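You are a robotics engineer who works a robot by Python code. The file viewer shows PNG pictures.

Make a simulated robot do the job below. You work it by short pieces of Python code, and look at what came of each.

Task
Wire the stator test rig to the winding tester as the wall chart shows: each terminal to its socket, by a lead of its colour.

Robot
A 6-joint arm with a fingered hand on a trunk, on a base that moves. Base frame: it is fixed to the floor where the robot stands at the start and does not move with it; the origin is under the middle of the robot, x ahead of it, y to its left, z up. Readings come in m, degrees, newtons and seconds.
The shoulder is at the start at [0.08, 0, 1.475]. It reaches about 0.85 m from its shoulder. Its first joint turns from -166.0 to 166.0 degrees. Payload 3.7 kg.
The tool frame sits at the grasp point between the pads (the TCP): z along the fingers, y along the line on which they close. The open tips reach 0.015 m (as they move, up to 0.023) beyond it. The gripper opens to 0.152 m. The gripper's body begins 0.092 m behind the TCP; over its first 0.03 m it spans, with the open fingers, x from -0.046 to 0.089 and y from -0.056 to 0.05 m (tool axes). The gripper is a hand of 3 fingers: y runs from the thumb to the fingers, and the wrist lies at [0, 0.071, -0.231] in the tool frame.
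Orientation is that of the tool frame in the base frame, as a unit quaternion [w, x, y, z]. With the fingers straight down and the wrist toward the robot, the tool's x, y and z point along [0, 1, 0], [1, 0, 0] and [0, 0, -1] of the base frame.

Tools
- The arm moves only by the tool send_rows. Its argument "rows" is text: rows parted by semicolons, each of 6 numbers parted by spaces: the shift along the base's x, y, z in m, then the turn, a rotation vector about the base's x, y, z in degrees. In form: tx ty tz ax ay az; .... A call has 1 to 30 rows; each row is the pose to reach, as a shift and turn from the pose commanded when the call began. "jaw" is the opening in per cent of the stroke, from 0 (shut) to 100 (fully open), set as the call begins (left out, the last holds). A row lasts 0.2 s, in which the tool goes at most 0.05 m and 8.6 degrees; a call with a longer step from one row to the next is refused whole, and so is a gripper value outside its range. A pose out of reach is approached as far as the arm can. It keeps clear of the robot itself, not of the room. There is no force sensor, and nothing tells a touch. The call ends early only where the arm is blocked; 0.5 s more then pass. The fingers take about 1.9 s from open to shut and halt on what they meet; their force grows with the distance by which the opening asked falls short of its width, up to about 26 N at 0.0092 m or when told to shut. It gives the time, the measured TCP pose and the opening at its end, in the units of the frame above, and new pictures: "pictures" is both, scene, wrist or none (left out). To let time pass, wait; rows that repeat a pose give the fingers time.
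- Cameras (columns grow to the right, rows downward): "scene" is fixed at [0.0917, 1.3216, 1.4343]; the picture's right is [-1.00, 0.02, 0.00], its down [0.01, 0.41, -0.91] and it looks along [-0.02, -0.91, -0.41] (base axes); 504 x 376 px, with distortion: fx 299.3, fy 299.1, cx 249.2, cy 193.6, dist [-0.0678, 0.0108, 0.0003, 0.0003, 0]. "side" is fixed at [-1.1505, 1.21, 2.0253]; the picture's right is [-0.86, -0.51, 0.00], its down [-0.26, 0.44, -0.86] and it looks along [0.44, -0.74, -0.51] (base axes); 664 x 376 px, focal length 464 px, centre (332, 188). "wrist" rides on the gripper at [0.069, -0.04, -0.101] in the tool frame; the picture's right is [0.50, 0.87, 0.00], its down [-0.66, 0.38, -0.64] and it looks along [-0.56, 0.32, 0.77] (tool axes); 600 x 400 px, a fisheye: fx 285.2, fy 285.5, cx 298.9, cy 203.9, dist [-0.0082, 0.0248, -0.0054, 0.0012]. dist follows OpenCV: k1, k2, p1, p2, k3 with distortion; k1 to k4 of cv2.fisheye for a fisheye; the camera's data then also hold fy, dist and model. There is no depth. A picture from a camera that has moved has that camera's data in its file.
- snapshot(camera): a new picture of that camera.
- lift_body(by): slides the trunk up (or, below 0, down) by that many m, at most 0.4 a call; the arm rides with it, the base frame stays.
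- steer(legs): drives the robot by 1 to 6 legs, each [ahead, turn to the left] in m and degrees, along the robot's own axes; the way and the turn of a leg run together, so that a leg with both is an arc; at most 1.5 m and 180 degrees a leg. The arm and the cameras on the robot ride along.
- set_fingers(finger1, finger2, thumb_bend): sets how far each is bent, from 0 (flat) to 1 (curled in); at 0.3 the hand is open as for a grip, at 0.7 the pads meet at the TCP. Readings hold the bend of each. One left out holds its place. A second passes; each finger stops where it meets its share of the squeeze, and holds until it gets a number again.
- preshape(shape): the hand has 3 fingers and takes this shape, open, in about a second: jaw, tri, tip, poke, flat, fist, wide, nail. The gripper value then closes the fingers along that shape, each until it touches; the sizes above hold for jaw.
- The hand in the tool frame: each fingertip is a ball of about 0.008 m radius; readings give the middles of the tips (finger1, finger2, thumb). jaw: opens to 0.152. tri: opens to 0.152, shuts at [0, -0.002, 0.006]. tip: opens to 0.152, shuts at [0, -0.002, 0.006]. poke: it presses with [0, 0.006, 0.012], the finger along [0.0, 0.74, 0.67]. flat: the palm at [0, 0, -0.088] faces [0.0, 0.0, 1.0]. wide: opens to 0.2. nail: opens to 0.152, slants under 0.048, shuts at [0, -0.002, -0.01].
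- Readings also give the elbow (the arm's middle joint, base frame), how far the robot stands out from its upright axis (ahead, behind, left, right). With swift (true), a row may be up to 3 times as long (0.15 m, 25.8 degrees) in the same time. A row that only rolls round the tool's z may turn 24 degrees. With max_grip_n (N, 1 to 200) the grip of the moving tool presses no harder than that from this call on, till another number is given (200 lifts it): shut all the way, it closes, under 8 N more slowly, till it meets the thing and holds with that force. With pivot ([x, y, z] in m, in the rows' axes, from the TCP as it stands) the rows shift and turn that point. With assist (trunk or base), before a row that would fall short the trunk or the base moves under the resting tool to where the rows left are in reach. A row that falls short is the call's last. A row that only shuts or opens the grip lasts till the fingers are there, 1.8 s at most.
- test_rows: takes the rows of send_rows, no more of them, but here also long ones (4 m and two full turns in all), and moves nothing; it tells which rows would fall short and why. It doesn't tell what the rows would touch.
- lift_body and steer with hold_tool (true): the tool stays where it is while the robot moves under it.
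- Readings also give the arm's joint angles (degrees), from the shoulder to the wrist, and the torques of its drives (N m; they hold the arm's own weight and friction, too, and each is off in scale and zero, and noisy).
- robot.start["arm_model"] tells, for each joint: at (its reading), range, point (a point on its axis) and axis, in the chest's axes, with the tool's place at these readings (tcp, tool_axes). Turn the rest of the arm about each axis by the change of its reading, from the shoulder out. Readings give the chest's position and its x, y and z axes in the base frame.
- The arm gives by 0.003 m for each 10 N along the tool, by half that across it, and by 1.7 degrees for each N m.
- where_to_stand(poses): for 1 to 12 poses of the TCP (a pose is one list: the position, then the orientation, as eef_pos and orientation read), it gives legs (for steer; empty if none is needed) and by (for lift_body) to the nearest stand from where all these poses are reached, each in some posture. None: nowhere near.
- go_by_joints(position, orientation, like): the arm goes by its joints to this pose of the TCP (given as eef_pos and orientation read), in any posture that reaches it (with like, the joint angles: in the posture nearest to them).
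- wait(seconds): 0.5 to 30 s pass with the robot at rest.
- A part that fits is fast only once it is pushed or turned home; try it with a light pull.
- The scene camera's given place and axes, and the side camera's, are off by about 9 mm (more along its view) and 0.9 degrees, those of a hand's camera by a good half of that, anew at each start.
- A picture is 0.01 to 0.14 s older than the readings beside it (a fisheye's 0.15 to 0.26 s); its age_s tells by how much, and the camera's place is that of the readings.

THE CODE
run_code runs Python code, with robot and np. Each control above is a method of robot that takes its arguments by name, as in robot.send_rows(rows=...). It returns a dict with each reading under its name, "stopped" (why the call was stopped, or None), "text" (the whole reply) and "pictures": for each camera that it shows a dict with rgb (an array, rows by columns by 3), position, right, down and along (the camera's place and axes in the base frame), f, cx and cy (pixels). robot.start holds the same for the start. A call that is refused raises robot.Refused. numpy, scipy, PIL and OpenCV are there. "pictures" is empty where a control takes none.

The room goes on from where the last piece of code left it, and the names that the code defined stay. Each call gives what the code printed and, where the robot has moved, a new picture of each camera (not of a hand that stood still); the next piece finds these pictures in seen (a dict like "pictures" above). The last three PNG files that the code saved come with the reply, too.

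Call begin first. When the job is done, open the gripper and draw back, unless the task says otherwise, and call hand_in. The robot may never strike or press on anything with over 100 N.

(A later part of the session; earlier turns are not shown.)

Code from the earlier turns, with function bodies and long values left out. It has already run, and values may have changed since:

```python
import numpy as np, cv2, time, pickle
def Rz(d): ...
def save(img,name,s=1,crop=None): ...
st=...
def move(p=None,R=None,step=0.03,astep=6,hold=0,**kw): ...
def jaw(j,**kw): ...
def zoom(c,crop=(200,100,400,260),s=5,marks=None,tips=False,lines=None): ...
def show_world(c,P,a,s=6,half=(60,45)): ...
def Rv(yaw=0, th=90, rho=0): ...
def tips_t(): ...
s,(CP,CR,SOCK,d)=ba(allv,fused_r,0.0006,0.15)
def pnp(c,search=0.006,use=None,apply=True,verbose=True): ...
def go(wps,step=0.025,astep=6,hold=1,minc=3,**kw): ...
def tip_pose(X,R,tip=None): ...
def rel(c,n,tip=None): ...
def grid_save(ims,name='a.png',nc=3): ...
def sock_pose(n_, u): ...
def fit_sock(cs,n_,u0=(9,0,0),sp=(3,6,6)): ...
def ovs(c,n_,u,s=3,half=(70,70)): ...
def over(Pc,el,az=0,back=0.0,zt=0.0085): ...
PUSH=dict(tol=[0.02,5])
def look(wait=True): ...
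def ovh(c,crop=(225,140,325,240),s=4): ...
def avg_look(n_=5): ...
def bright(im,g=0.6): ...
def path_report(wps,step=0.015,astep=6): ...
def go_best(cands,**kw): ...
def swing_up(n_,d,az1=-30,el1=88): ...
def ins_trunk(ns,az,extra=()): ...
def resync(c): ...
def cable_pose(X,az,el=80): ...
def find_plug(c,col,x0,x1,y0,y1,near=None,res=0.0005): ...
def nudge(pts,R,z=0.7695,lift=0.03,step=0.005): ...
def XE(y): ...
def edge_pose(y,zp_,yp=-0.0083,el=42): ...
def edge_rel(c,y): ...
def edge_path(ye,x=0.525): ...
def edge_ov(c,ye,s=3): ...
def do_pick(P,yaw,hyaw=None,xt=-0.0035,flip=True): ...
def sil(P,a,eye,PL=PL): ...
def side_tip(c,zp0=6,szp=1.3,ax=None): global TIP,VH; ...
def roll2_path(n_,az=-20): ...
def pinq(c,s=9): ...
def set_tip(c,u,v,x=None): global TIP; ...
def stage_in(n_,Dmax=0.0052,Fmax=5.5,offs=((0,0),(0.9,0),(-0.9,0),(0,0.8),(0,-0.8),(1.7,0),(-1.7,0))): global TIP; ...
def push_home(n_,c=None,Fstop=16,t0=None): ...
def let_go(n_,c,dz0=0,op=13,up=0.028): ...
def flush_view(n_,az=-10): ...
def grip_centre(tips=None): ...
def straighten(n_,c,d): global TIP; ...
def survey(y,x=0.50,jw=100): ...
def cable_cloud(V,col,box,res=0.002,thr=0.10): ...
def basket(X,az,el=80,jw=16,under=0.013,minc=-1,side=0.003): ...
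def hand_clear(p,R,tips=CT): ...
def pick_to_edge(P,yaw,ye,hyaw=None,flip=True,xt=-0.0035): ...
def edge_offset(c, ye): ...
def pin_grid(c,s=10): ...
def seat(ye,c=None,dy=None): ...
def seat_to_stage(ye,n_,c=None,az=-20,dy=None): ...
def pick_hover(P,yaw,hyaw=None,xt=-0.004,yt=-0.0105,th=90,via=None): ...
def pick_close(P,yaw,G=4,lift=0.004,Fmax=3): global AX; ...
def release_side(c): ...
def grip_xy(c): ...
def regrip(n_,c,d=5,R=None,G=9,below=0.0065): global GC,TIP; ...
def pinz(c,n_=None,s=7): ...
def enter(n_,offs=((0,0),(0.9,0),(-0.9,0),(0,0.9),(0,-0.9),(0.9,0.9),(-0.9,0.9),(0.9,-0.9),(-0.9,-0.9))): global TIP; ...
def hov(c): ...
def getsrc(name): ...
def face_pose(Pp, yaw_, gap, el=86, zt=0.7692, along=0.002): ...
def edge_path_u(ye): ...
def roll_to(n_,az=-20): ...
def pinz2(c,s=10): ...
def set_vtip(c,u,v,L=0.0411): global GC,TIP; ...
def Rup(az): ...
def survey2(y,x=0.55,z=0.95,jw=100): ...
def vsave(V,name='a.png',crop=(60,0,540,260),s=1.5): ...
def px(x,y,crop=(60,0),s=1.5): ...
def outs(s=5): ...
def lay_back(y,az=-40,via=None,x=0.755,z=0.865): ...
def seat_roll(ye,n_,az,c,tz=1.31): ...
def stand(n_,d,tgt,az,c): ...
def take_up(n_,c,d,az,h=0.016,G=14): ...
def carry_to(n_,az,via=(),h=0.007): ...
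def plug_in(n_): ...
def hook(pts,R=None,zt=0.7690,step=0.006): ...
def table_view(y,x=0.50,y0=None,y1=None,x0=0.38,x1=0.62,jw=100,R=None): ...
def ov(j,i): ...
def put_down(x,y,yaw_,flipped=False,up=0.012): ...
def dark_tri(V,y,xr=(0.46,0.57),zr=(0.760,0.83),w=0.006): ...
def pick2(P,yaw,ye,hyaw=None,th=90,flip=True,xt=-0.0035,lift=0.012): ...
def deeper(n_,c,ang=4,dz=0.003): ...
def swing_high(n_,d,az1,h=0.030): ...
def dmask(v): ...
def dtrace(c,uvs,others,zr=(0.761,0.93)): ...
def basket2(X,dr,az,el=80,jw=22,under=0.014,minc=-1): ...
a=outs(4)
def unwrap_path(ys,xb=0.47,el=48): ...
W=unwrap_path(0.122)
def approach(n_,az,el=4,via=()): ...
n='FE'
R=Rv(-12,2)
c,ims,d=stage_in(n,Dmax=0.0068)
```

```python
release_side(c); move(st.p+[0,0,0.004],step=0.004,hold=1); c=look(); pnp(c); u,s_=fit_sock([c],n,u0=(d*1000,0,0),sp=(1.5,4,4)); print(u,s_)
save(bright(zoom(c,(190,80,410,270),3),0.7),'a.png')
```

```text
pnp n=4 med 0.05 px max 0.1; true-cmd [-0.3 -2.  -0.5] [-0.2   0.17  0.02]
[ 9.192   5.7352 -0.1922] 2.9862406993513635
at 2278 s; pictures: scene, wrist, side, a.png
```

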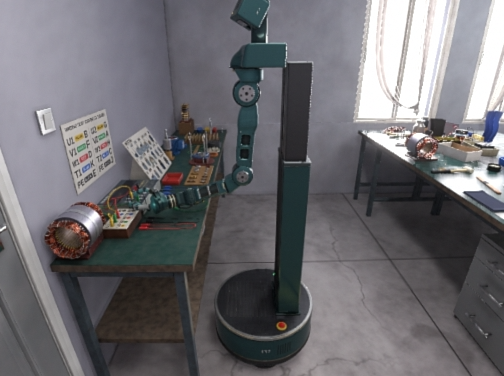

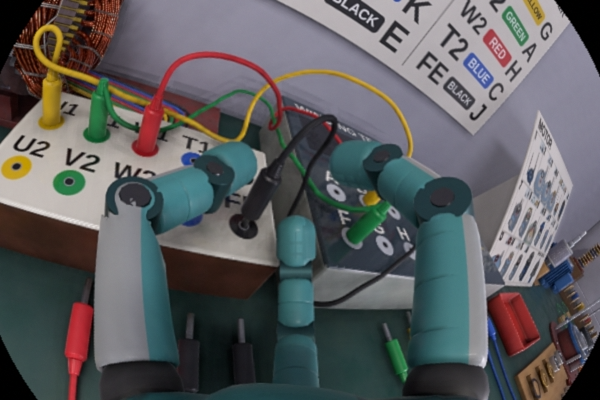

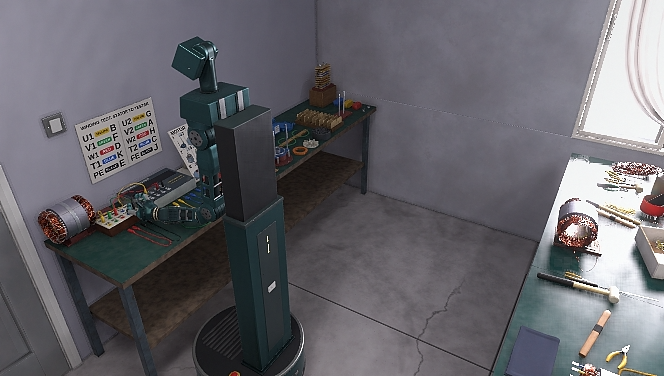

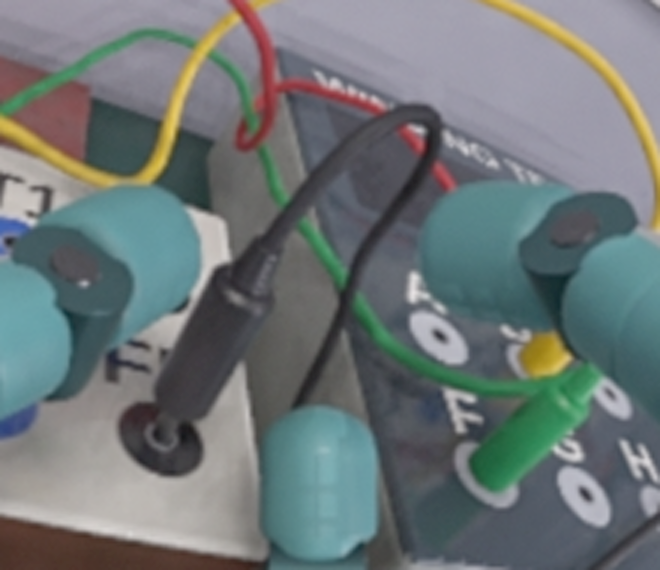

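```python
ins_trunk(['FE','PE'],-55)
c,u,ims=swing_up(n,0.008,az1=-55,el1=88); grid_save([bright(i,0.7) for i in ims])
if abs(u[1])<9 and abs(u[2])<9: c=take_up(n,c,float(np.clip(u[0],6,9.5)),-55,h=0.016)
```

```text
trunk 1.32 margin 25 (now 1.31: 25)
Traceback (most recent call last):
  File "code284", line 2, in <module>
    c,u,ims=swing_up(n,0.008,az1=-55,el1=88); grid_save([bright(i,0.7) for i in ims])
            ~~~~~~~~^^^^^^^^^^^^^^^^^^^^^^^^
RuntimeError: clearance (-3.6, 'dist1', 'box')
at 2278 s; pictures: scene, wrist, side
```

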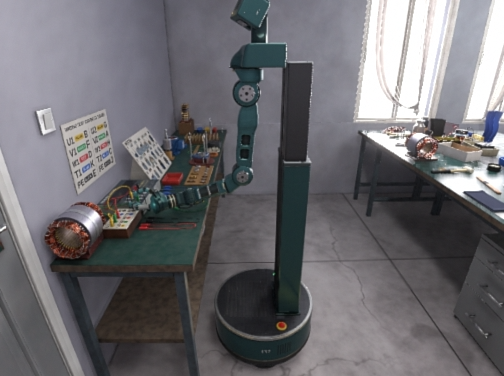

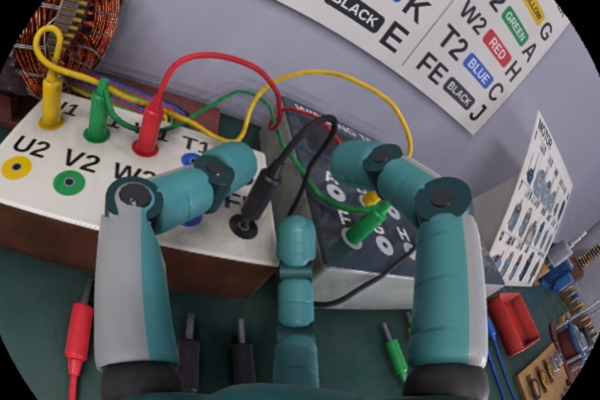

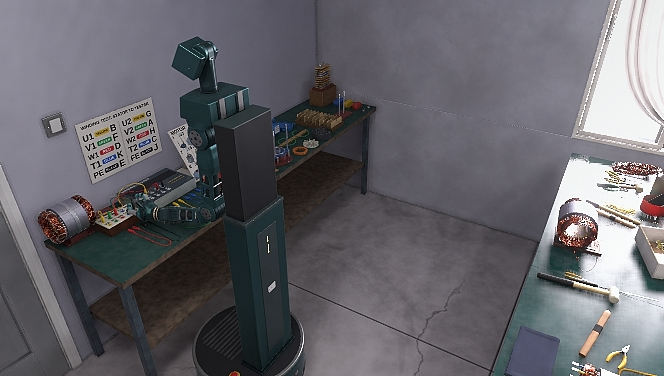

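```python
def swing_up(n_,d,az1=-30,el1=88):
    cs=[look()]; pnp(cs[0],verbose=False); Pc,a=sock_pose(n_,(3.0,0,0)); Pd,a=sock_pose(n_,(min(d*1000,6),0,0))
    go_best([[over(Pc,12,(a0-20)/2,0.008),over(Pc,25,a0,0.008),over(Pd,45,a0,0.010)] for a0 in (-20,-10,0,10)],step=0.01,astep=4,minc=-2); cs.append(look()); pnp(cs[1],verbose=False)
    u,s_=fit_sock(cs,n_,u0=(d*1000,0,0),sp=(1.5,4,4)); print('standing',u.round(1),'score %.2f'%s_)
    Pc,a=sock_pose(n_,u)
    go_best([[over(Pc,68,a0,0.010),over(Pc,el1,az1,0.008)] for a0 in (az1,az1/2,0)],step=0.01,astep=5,minc=-2); c=look(); pnp(c)
    return c,u,[ovs(x,n_,u) for x in cs+[c]]
c,u,ims=swing_up(n,0.008,az1=-55,el1=88); grid_save([bright(i,0.7) for i in ims])
```

```text
standing [9.2 3.6 1. ] score 2.98
pnp n=5 med 0.05 px max 0.1; true-cmd [ 0.8 -2.1  0.3] [-0.07 -0.02 -0.03]
at 2287 s; pictures: scene, wrist, side, a.png
```

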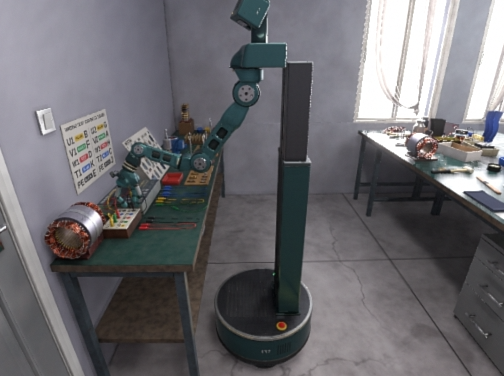

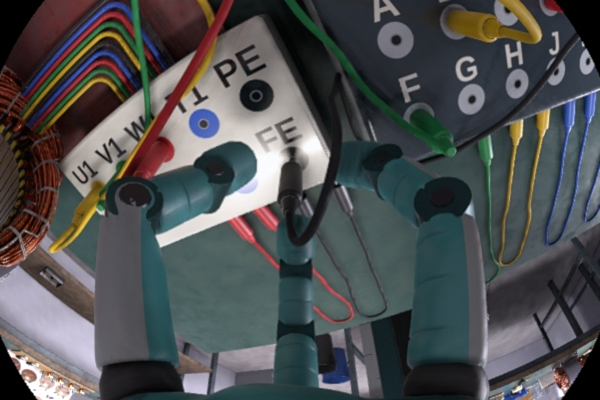

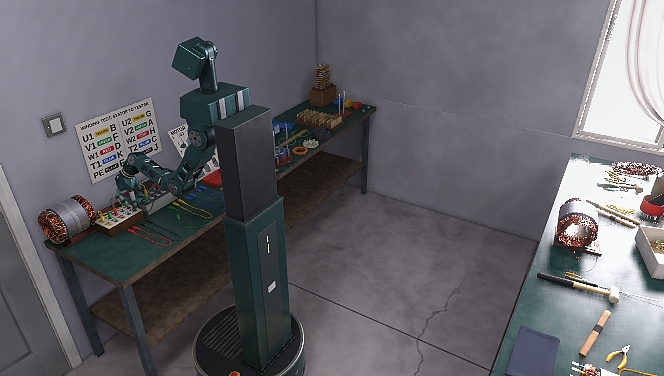

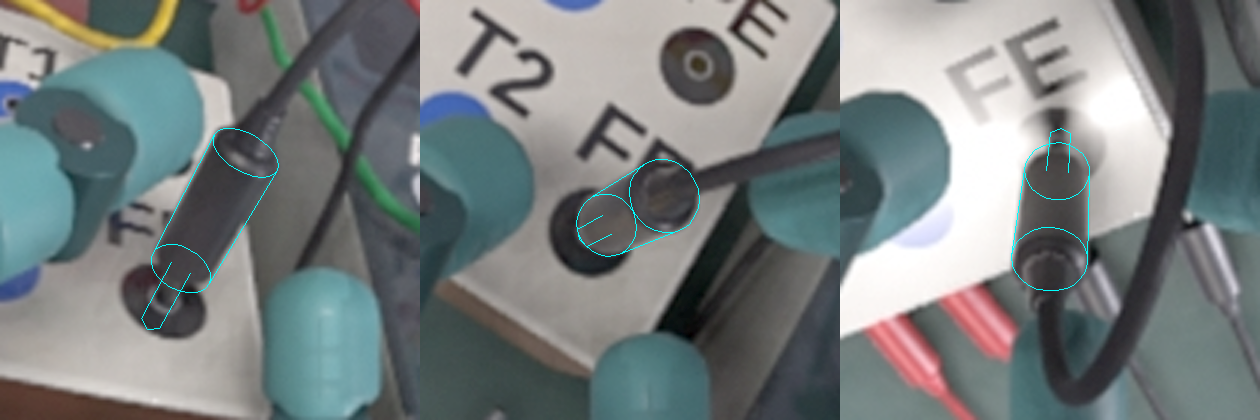

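```python
c=take_up(n,c,8.5,-55,h=0.022)
```

```text
grip off [ 0.1 -0.9] r 12.1 [[11.3, 7.3, 6.9], [-9.1, 5.5, 5.8], [-0.8, -12.0, 7.2]]
TIP [ 0.8 -0.5 47. ] lean 1.1 [[11.3, 6.3, 6.5], [-9.1, 5.5, 5.8], [-0.8, -12.0, 7.2]]
lift [-0.2  0.  -1.9] dev [-0.2 -1.6 -0. ] F [-0.2 -0.3  0. ] 
lift [ 0.7  0.1 13.8] dev [ 0.6 -1.5 -0.3] F [-0.2 -0.2 -0.4] 
pnp n=6 med 0.06 px max 0.1; true-cmd [ 0.6 -1.5 -0.4] [ 0.12  0.13 -0.04]
[[11.3, 6.3, 6.5], [-9.1, 5.5, 5.8], [-0.5, -10.6, 7.1]]
origin 276 136 scale 10 pred [294.2 148. ]
at 2300 s; pictures: scene, wrist, side, b.png
```

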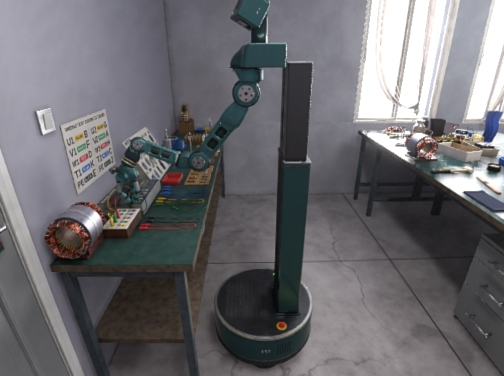

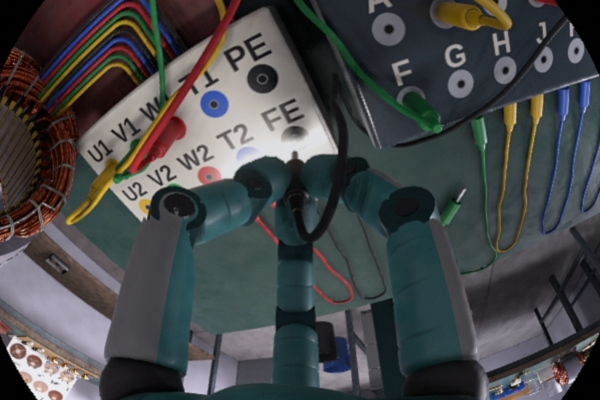

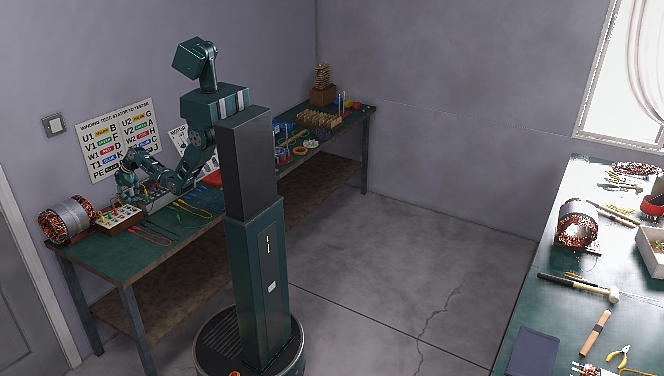

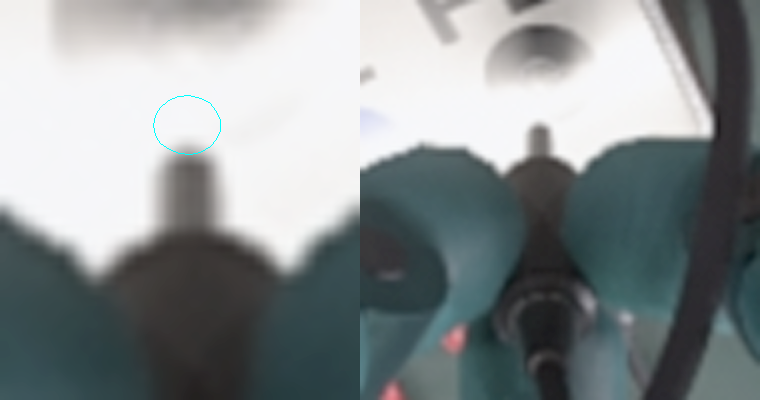

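```python
set_vtip(c,294.4,152.7,0.0405)
n='PE'; c=carry_to(n,-55,via=[(0.62,0.122,0.826)])
c,dz0=plug_in(n)
```

```text
TIP [-1.9  1.1 46.8] tilt 4.6
margins [26, 28] jump 5 (47.3, 'mid0', 'plug')
pnp n=3 med 0.04 px max 0.0; true-cmd [ 0.2 -1.2 -0.2] [-0.05 -0.1  -0.05]
[ 0.3 -1.2  6.8] [[11.3, 6.3, 6.5], [-7.6, 4.6, 6.5], [-0.5, -10.6, 7.1]]
origin 276 140 scale 10 pred [294.4 152.7]
servo 3 [-0.2  0.6  2. ]
(0, 0) 0.4:-2N 2.6:-0N 4.3:2N
start [-0.6  0.5 -4.7] dev [-0.3 -0.9 -0.5] F [-0.1  0.9 -0.3] 
4.7:0N 7.6:2N 9.8:4N 14.2:3N 14.8:8N 16.0:10N 16.7:12N 17.8:16N 21.8:12N 22.0:14N 22.4:20N lat [0.9 0.4] [[11.5, 6.2, 5.7], [-7.9, 5.3, 5.4], [0.8, -10.6, 6.6]]
at 2323 s; pictures: scene, wrist, side, b.png, a.png
```

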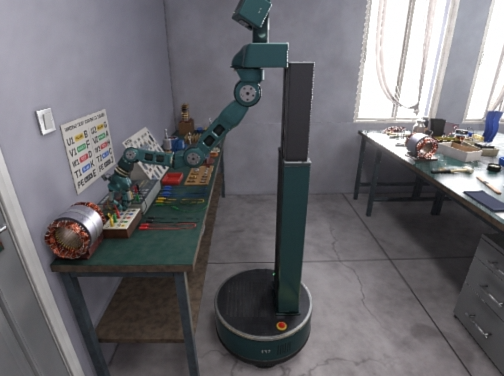

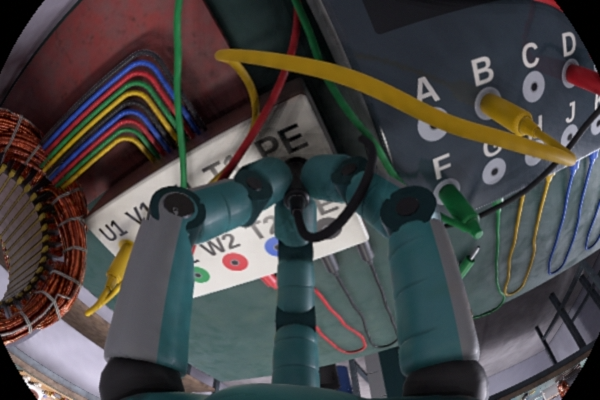

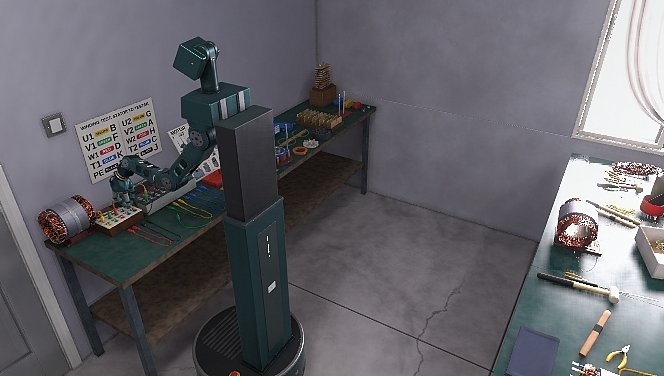

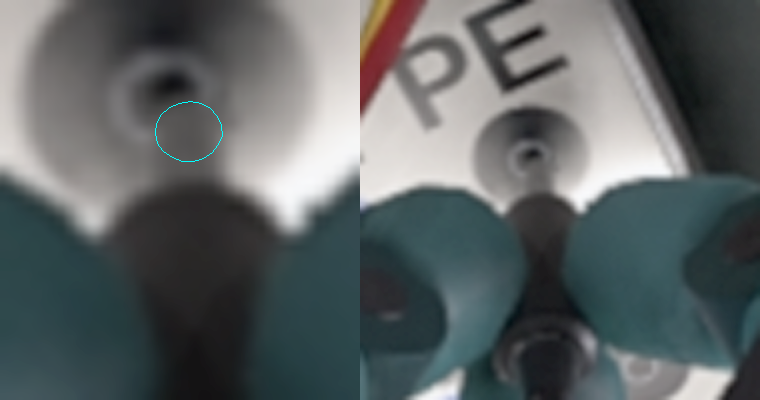

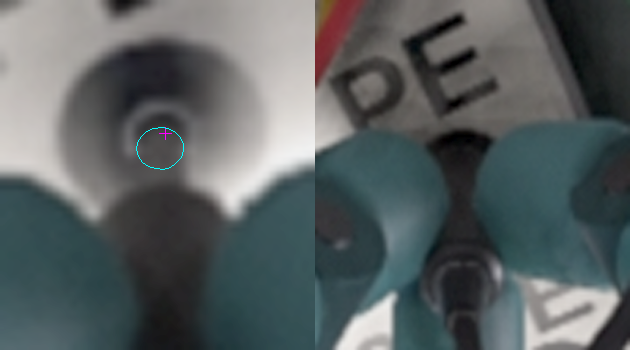

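```python
def leave(n_,c,dz0,op=13):
    let_go(n_,c,dz0,op=op,up=0.028); c=look(); ims=[bright(zoom(c,(200,100,400,260),2),0.7)]
    jaw(25); move(st.p+[0,0,0.025],step=0.008,hold=1); c=look(); ims.append(bright(zoom(c,(200,100,400,260),2),0.7)); grid_save(ims,nc=2); return c
c=leave(n,c,dz0)
```

```text
at 2329 s; pictures: scene, wrist, side, a.png
```

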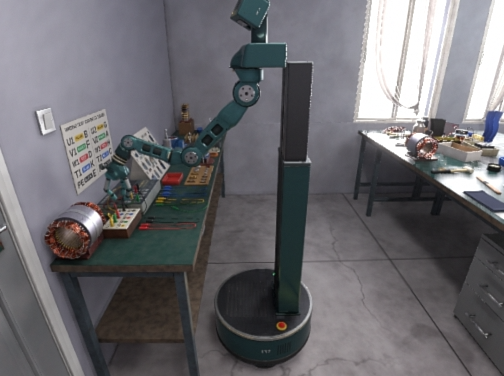

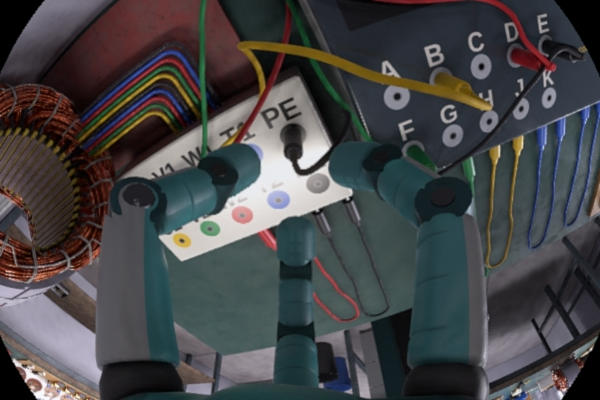

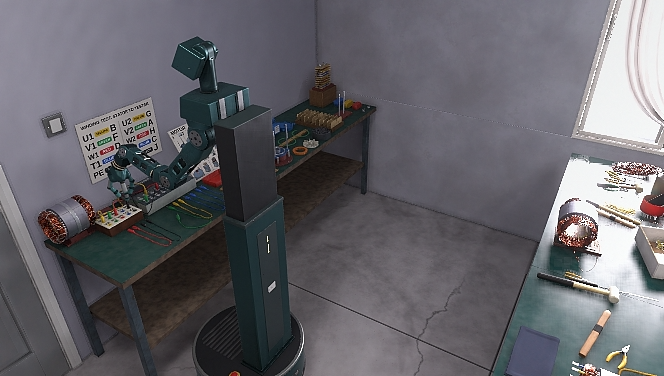

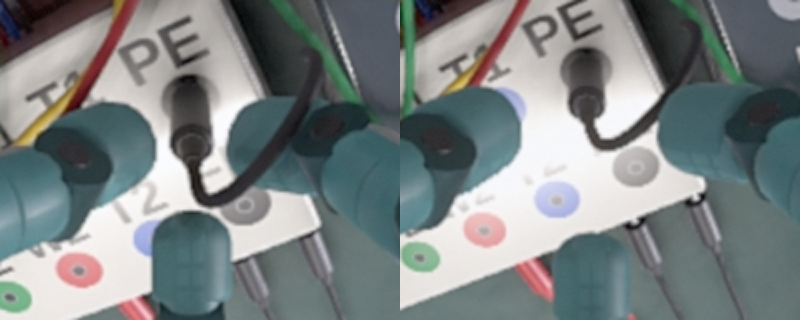

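```python
def front_check(n_,az=-10):
    X=SOCK[n_]; go([(st.p+[-0.02,0,0.025],st.R)],step=0.015); jaw(70)
    go_best([[(X+[-0.05,0,0.11],Rv(a,60)),(X+[-0.078,-0.005,0.075],Rv(b,25))] for a,b in ((-30,-10),(-15,0),(-40,-25),(0,10))],step=0.025,astep=7,minc=0)
    c=avg_look(2); pnp(c); save(bright(show_world(c,*sock_pose(n_,(18.6,0,0)),s=5,half=(45,45)),0.65),'b.png'); return c
c=front_check(n); V=[]; jaw(100)
for p,R in (([0.52,-0.03,0.90],Rv(-25,55)),([0.50,0.10,0.90],Rv(-10,45)),([0.55,0.03,0.91],Rv(-30,68))):
    go([(p,R)],step=0.03,astep=8); v=avg_look(3); pnp(v); V.append(v)
for y in (0.06,0.04,0.02,0.0,-0.02,-0.04): print(dark_tri(V,y,xr=(0.50,0.60),zr=(0.76,0.87)))
vsave([dict(rgb=bright(v['rgb'],0.7)) for v in V],crop=(120,0,520,280),s=1.7)
```

```text
pnp n=8 med 0.07 px max 0.1; true-cmd [-0.1 -1.6 -0.9] [-0.27 -0.08 -0.23]
pnp n=8 med 0.06 px max 0.1; true-cmd [-0.4 -1.3 -0.6] [-0.32 -0.13 -0.06]
pnp n=11 med 0.04 px max 0.1; true-cmd [-0.7 -1.3  0.1] [-0.04  0.24 -0.1 ]
pnp n=9 med 0.03 px max 0.1; true-cmd [ 0.2 -1.3 -1.1] [ 0.   -0.07 -0.02]
(np.float64(0.598), 0.06, np.float64(0.821), 11.5)
(np.float64(0.572), 0.04, np.float64(0.8215), 19.7)
(np.float64(0.599), 0.02, np.float64(0.865), 20.8)
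(np.float64(0.5985), 0.0, np.float64(0.845), 11.5)
(np.float64(0.5995), -0.02, np.float64(0.8205), 40.9)
(np.float64(0.5985), -0.04, np.float64(0.8495), 21.7)
at 2342 s; pictures: scene, wrist, side, b.png, a.png
```

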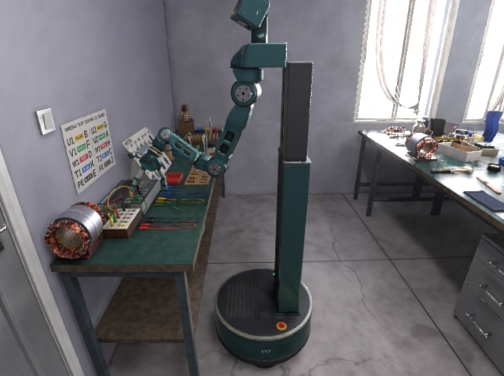

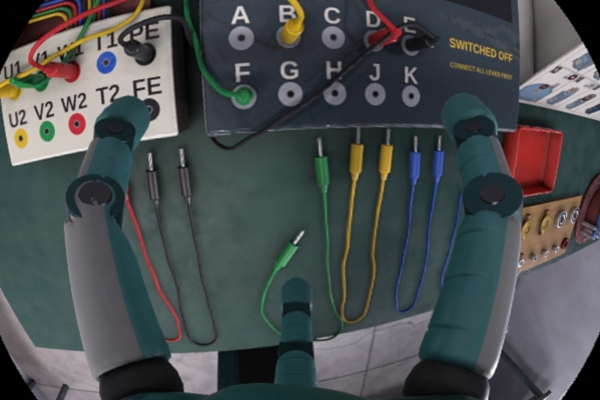

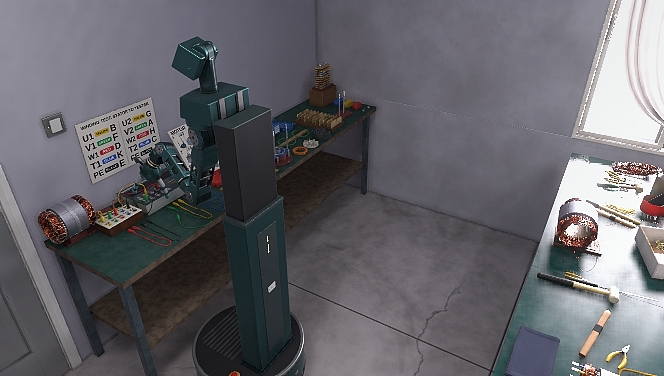

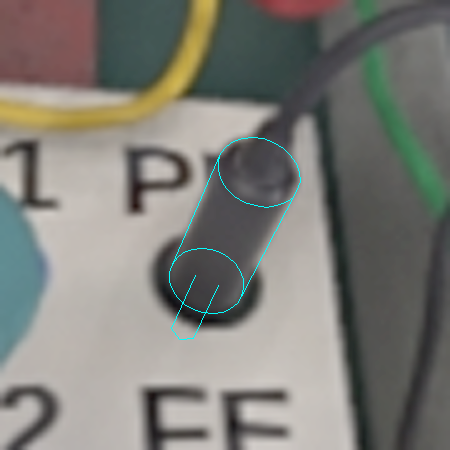

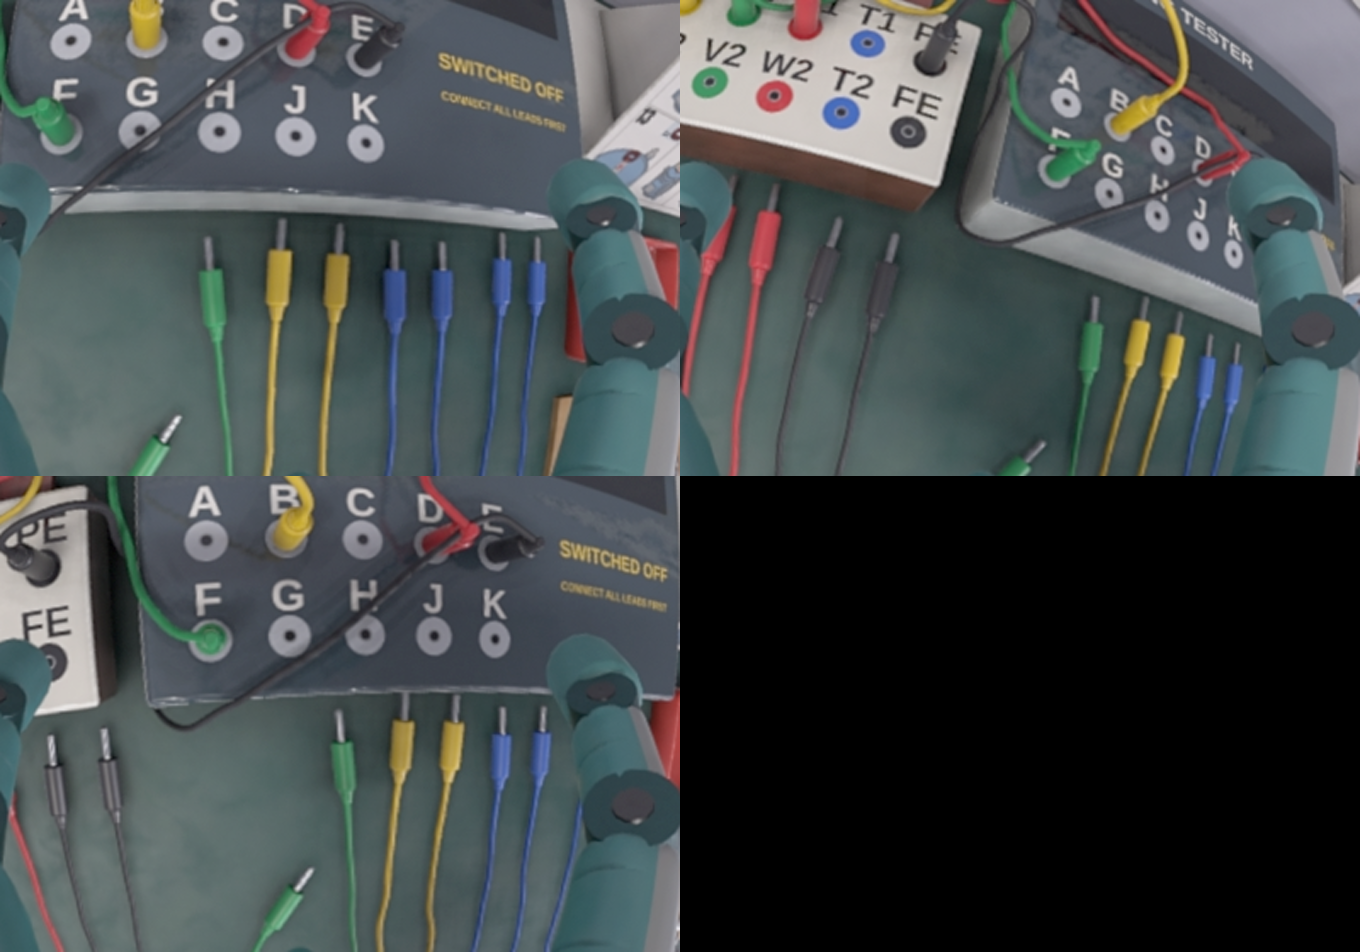

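```python
dtrace(V[2],[px(x,y-476,(120,0),1.7) for x,y in [(187,727),(225,705),(265,680),(305,655),(345,626),(385,595),(425,563)]],V[:2])
```

```text
[230. 148.] [([0.5733, 0.0564, 0.8874], 0.15)]
[252. 135.] [([0.5837, 0.0456, 0.9287], 0.26), ([0.5705, 0.043, 0.817], 0.26)]
[276. 120.] [([0.5813, 0.0264, 0.8316], 0.18), ([0.5804, 0.025, 0.8187], 0.15)]
[299. 105.] [([0.5912, 0.0125, 0.8479], 0.32), ([0.5909, 0.0104, 0.8366], 0.22)]
[323.  88.] [([0.6022, -0.0043, 0.8447], 0.12), ([0.6025, -0.0069, 0.8356], 0.11)]
[346.  70.] [([0.6144, -0.0192, 0.8499], 0.14)]
[370.  51.] [([0.6274, -0.0339, 0.8557], 0.13), ([0.635, -0.0535, 0.8136], 0.1)]
at 2342 s; pictures: none, as the robot has not moved
```

```python
jaw(18); ims=basket2([0.599,-0.001,0.8415],-53,-53,el=86,jw=16,under=0.012,minc=-3)
go([(st.p+[-0.012,0.005,0.03],Rv(-50,80)),([0.565,0.03,0.91],Rv(-45,68))],step=0.008); c=look(); ims.append(zoom(c,(180,90,420,290),2)); grid_save([bright(i,0.7) for i in ims]); save(outs(4),'b.png')
```

```text
gap 30.5 offset 5.1
[[5.9, 3.7, 7.8], [-6.2, 3.5, 7.2], [0.3, -6.6, 8.5]]
at 2355 s; pictures: scene, wrist, side, a.png, b.png
```

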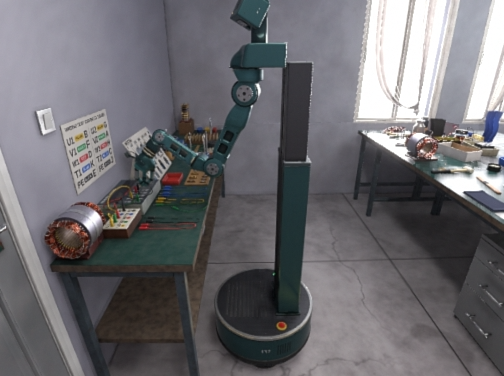

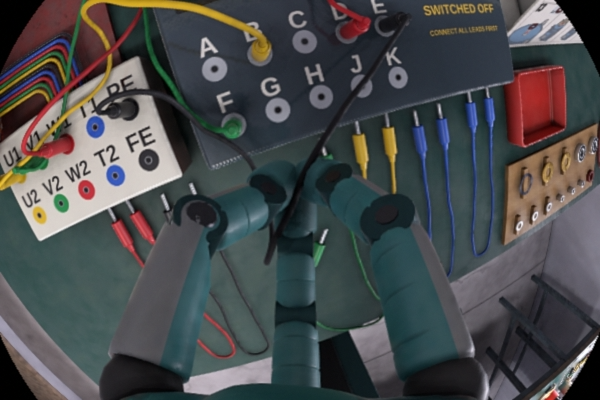

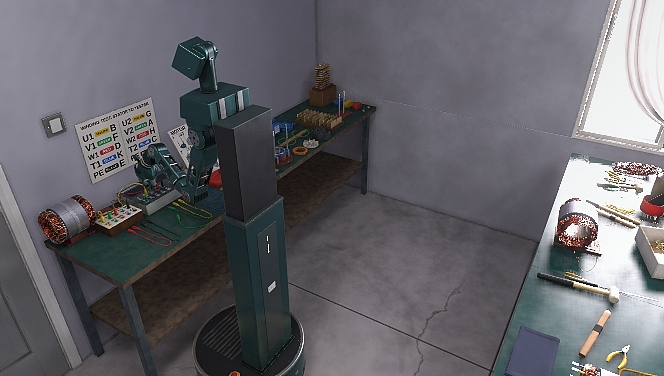

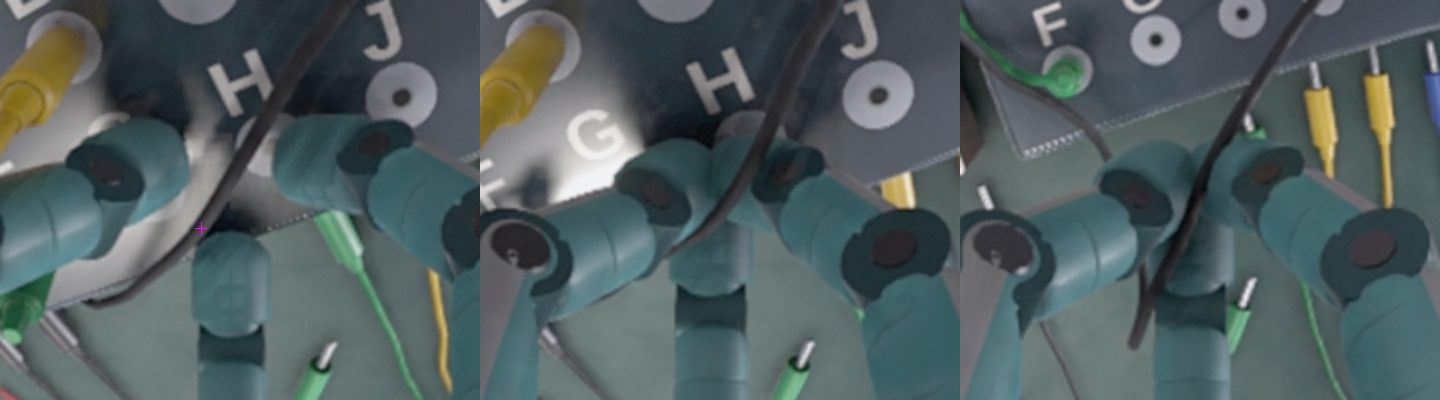

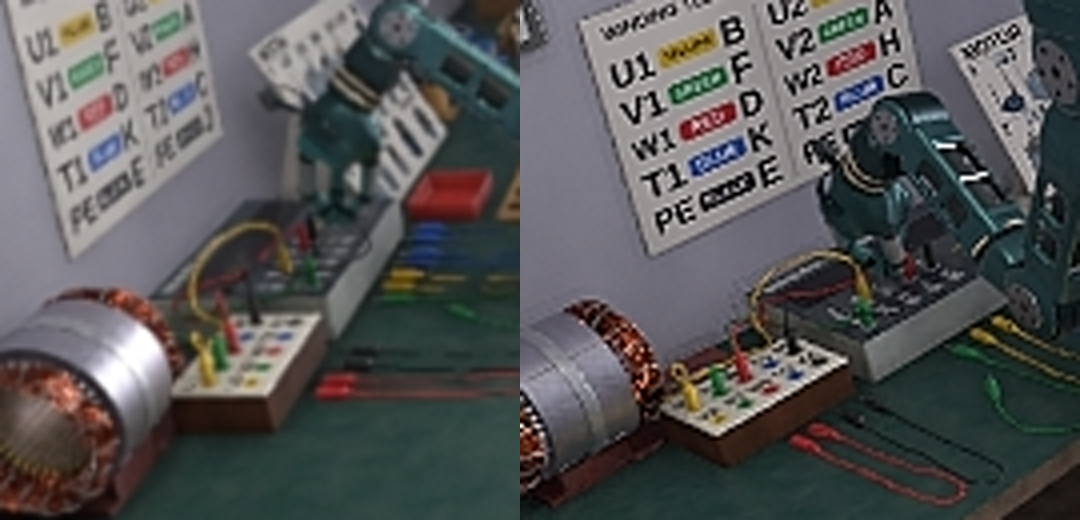

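```python
go([([0.59,0.01,0.965],Rv(-42,62)),([0.63,0.0,0.995],Rv(-40,58))],step=0.01); c=look(); a=outs(4); b=bright(c['rgb'],0.7)
c=lay_back(0.0,via=[([0.69,0.0,0.98],Rv(-40,58))],x=0.755,z=0.87); save(a,'b.png'); save(bright(zoom(c,(60,0,540,260),2.5),0.8),'a.png')
```

```text
deviation 0.0066 0.7 None
t 2358.1 p [ 0.6306 -0.0041  0.9898] z [ 0.396 -0.337 -0.854] y [-0.643 -0.766  0.004] w 0.0001 q [8.7, 30.0, 0.0, 103.4, 20.1, -87.9, 117.0] bend [0.69, 0.7, 0.7]
Traceback (most recent call last):
  File "code292", line 1, in <module>
    go([([0.59,0.01,0.965],Rv(-42,62)),([0.63,0.0,0.995],Rv(-40,58))],step=0.01); c=look(); a=outs(4); b=bright(c['rgb'],0.7)
    ~~^^^^^^^^^^^^^^^^^^^^^^^^^^^^^^^^^^^^^^^^^^^^^^^^^^^^^^^^^^^^^^^^^^^^^^^^^^
RuntimeError: fell short
at 2358 s; pictures: scene, wrist, side
```

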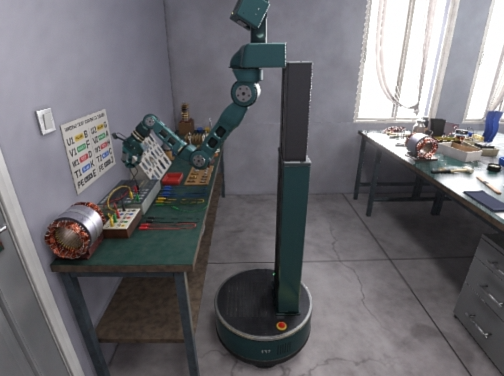

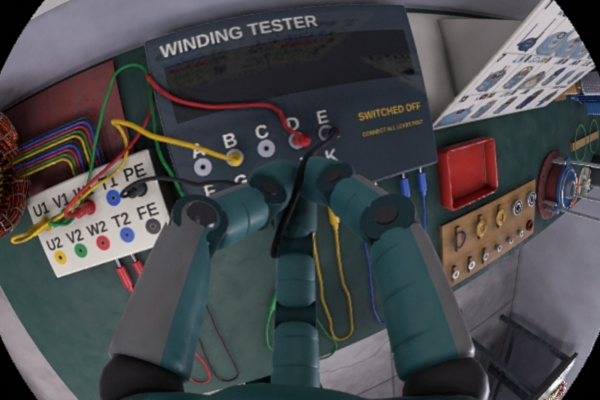

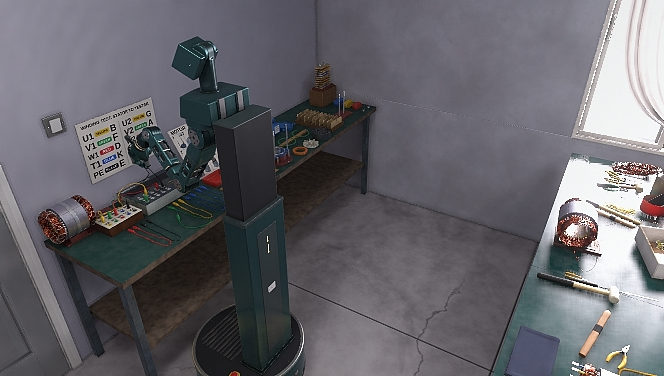

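```python
print(st.p); move([0.64,-0.02,0.965],step=0.012,hold=1,**PUSH); c=look(); pnp(c)
save(bright(show_world(c,*sock_pose('E',(18.6,0,0)),s=8,half=(30,30)),0.65),'b.png'); save(outs(5),'a.png')
```

```text
[0.63  0.    0.995]
pnp n=5 med 0.03 px max 0.1; true-cmd [-0.3 -1.9 -0.2] [0.06 0.03 0.1 ]
at 2360 s; pictures: scene, wrist, side, b.png, a.png
```

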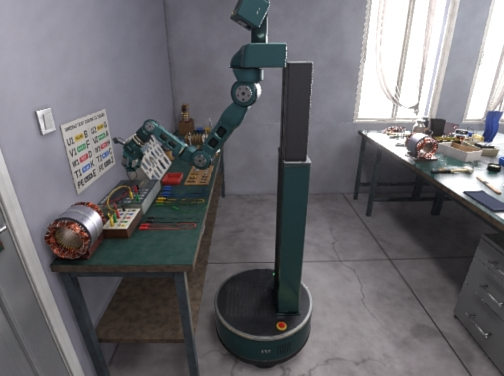

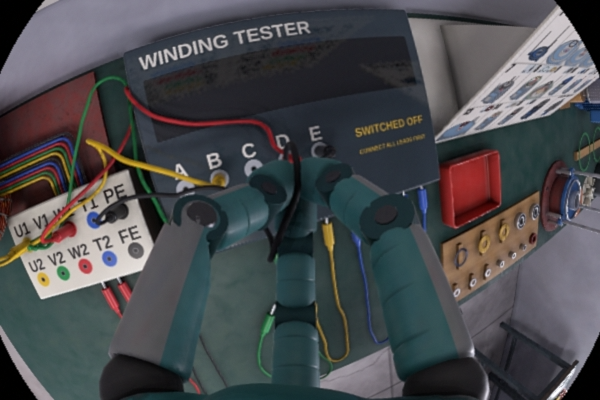

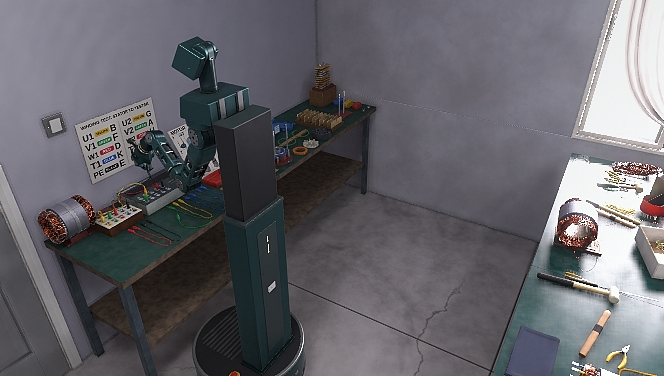

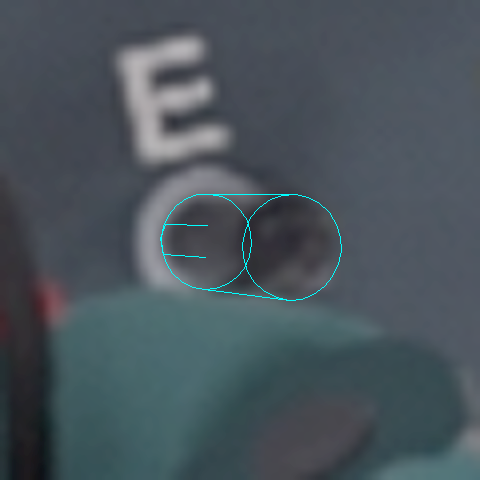

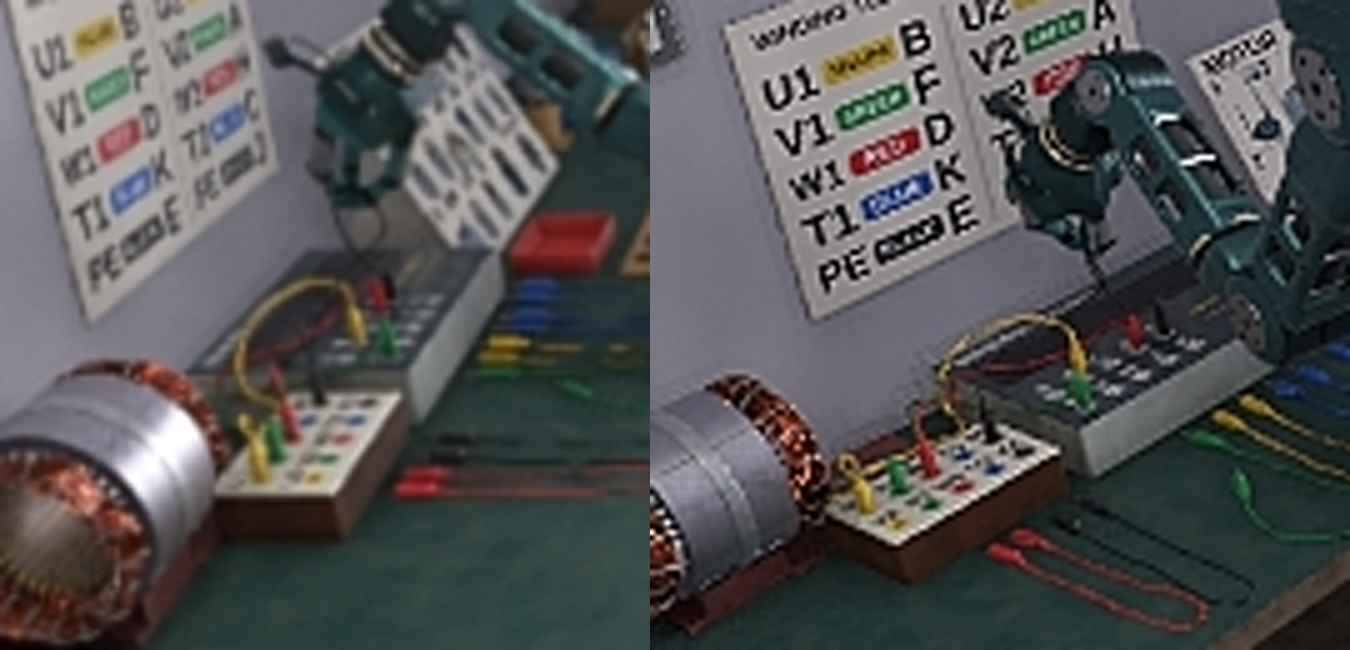

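```python
R=Rv(-40,58)
go([([0.69,-0.02,0.962],R),([0.73,-0.018,0.925],R),([0.752,-0.015,0.875],R)],step=0.012); jaw(60)
go([(st.p-st.R[:,2]*0.035+[0,0,0.015],st.R),([0.66,-0.015,0.98],Rv(-28,58))],step=0.02); jaw(100)
go([([0.57,0.03,0.95],Rv(-15,50))],step=0.03); c=look(); pnp(c); save(bright(zoom(c,(60,0,540,260),2.5),0.75),'a.png')
go([([0.565,-0.095,0.895],Rv(-10,25))],step=0.025); c=avg_look(2); pnp(c)
save(bright(show_world(c,*sock_pose('E',(18.6,0,0)),s=5,half=(45,45)),0.6),'b.png')
```

```text
pnp n=8 med 0.05 px max 0.1; true-cmd [-0.5 -1.3 -0.3] [-0.3   0.07  0.26]
pnp n=4 med 0.04 px max 0.1; true-cmd [-1.  -1.6 -0.5] [-0.23 -0.09  0.29]
at 2373 s; pictures: scene, wrist, side, a.png, b.png
```

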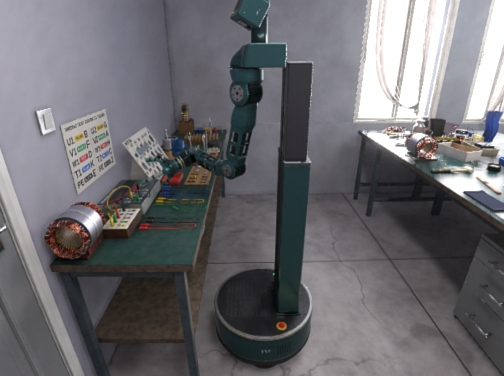

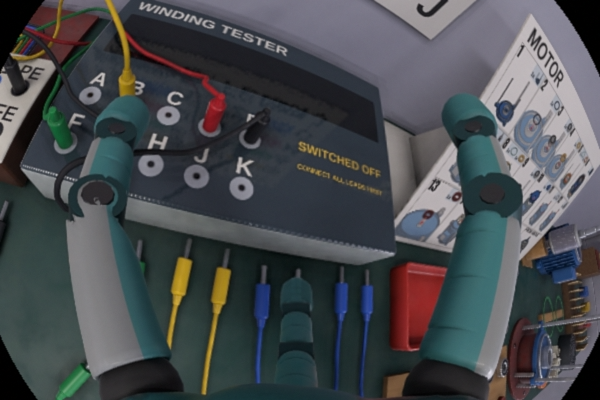

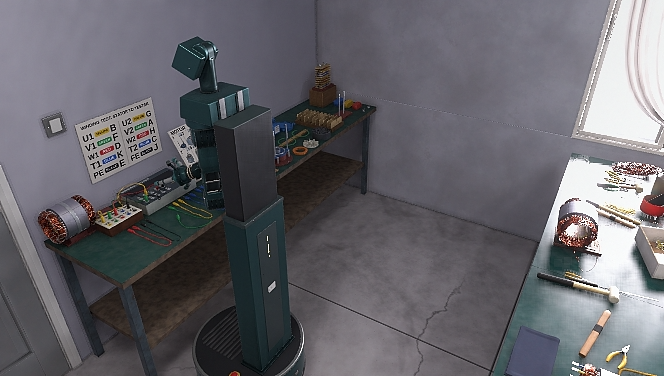

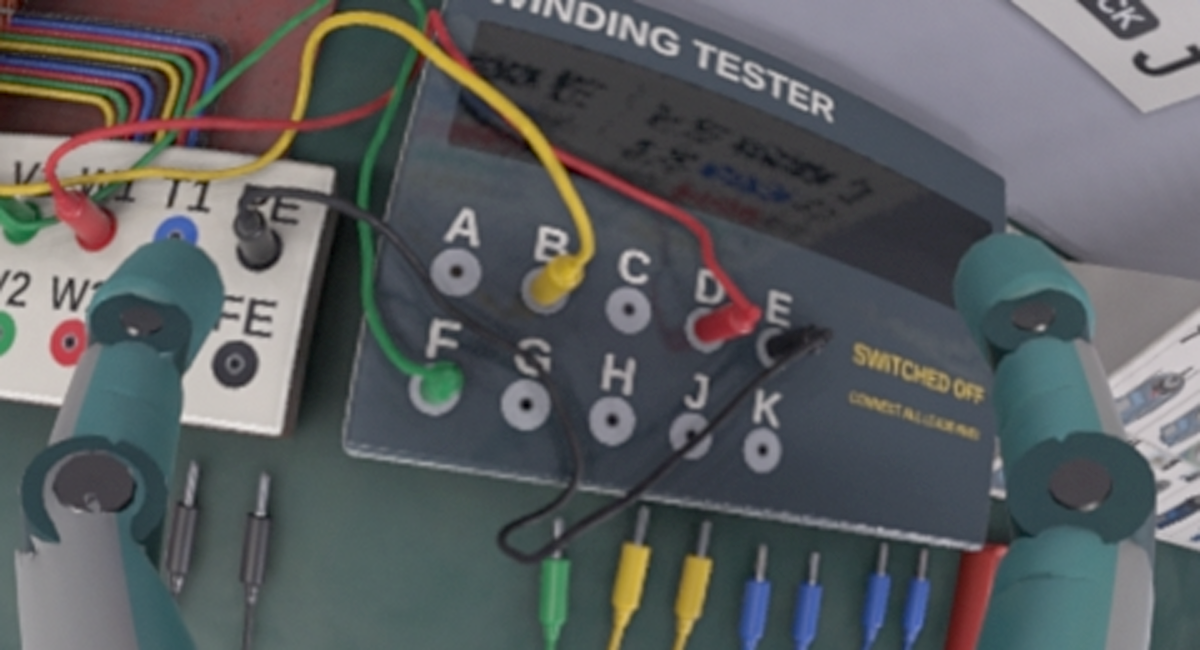

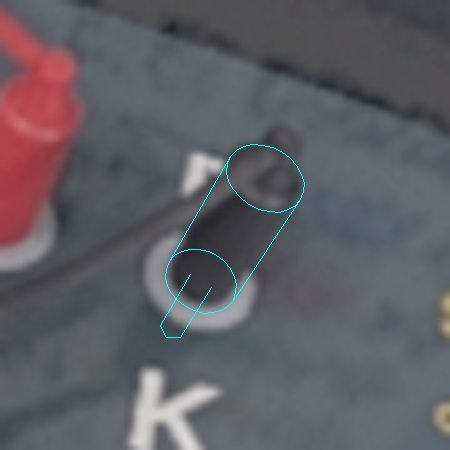

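```python
V=[]
for p,R in (([0.50,-0.04,0.91],Rv(-10,40)),([0.49,0.07,0.91],Rv(-15,48)),([0.54,0.02,0.92],Rv(-30,68))):
    go([(p,R)],step=0.03,astep=8); v=avg_look(3); pnp(v); V.append(v)
vsave([dict(rgb=bright(v['rgb'],0.7)) for v in V],crop=(120,0,520,280),s=1.7)
```

```text
pnp n=8 med 0.04 px max 0.3; true-cmd [-0.7 -0.7  0.1] [-0.08  0.01  0.08]
pnp n=9 med 0.04 px max 0.1; true-cmd [-0.6 -1.3  0.6] [-0.25  0.02  0.14]
pnp n=9 med 0.04 px max 0.2; true-cmd [ 0.9 -2.  -0.4] [0.12 0.1  0.2 ]
at 2378 s; pictures: scene, wrist, side, a.png
```

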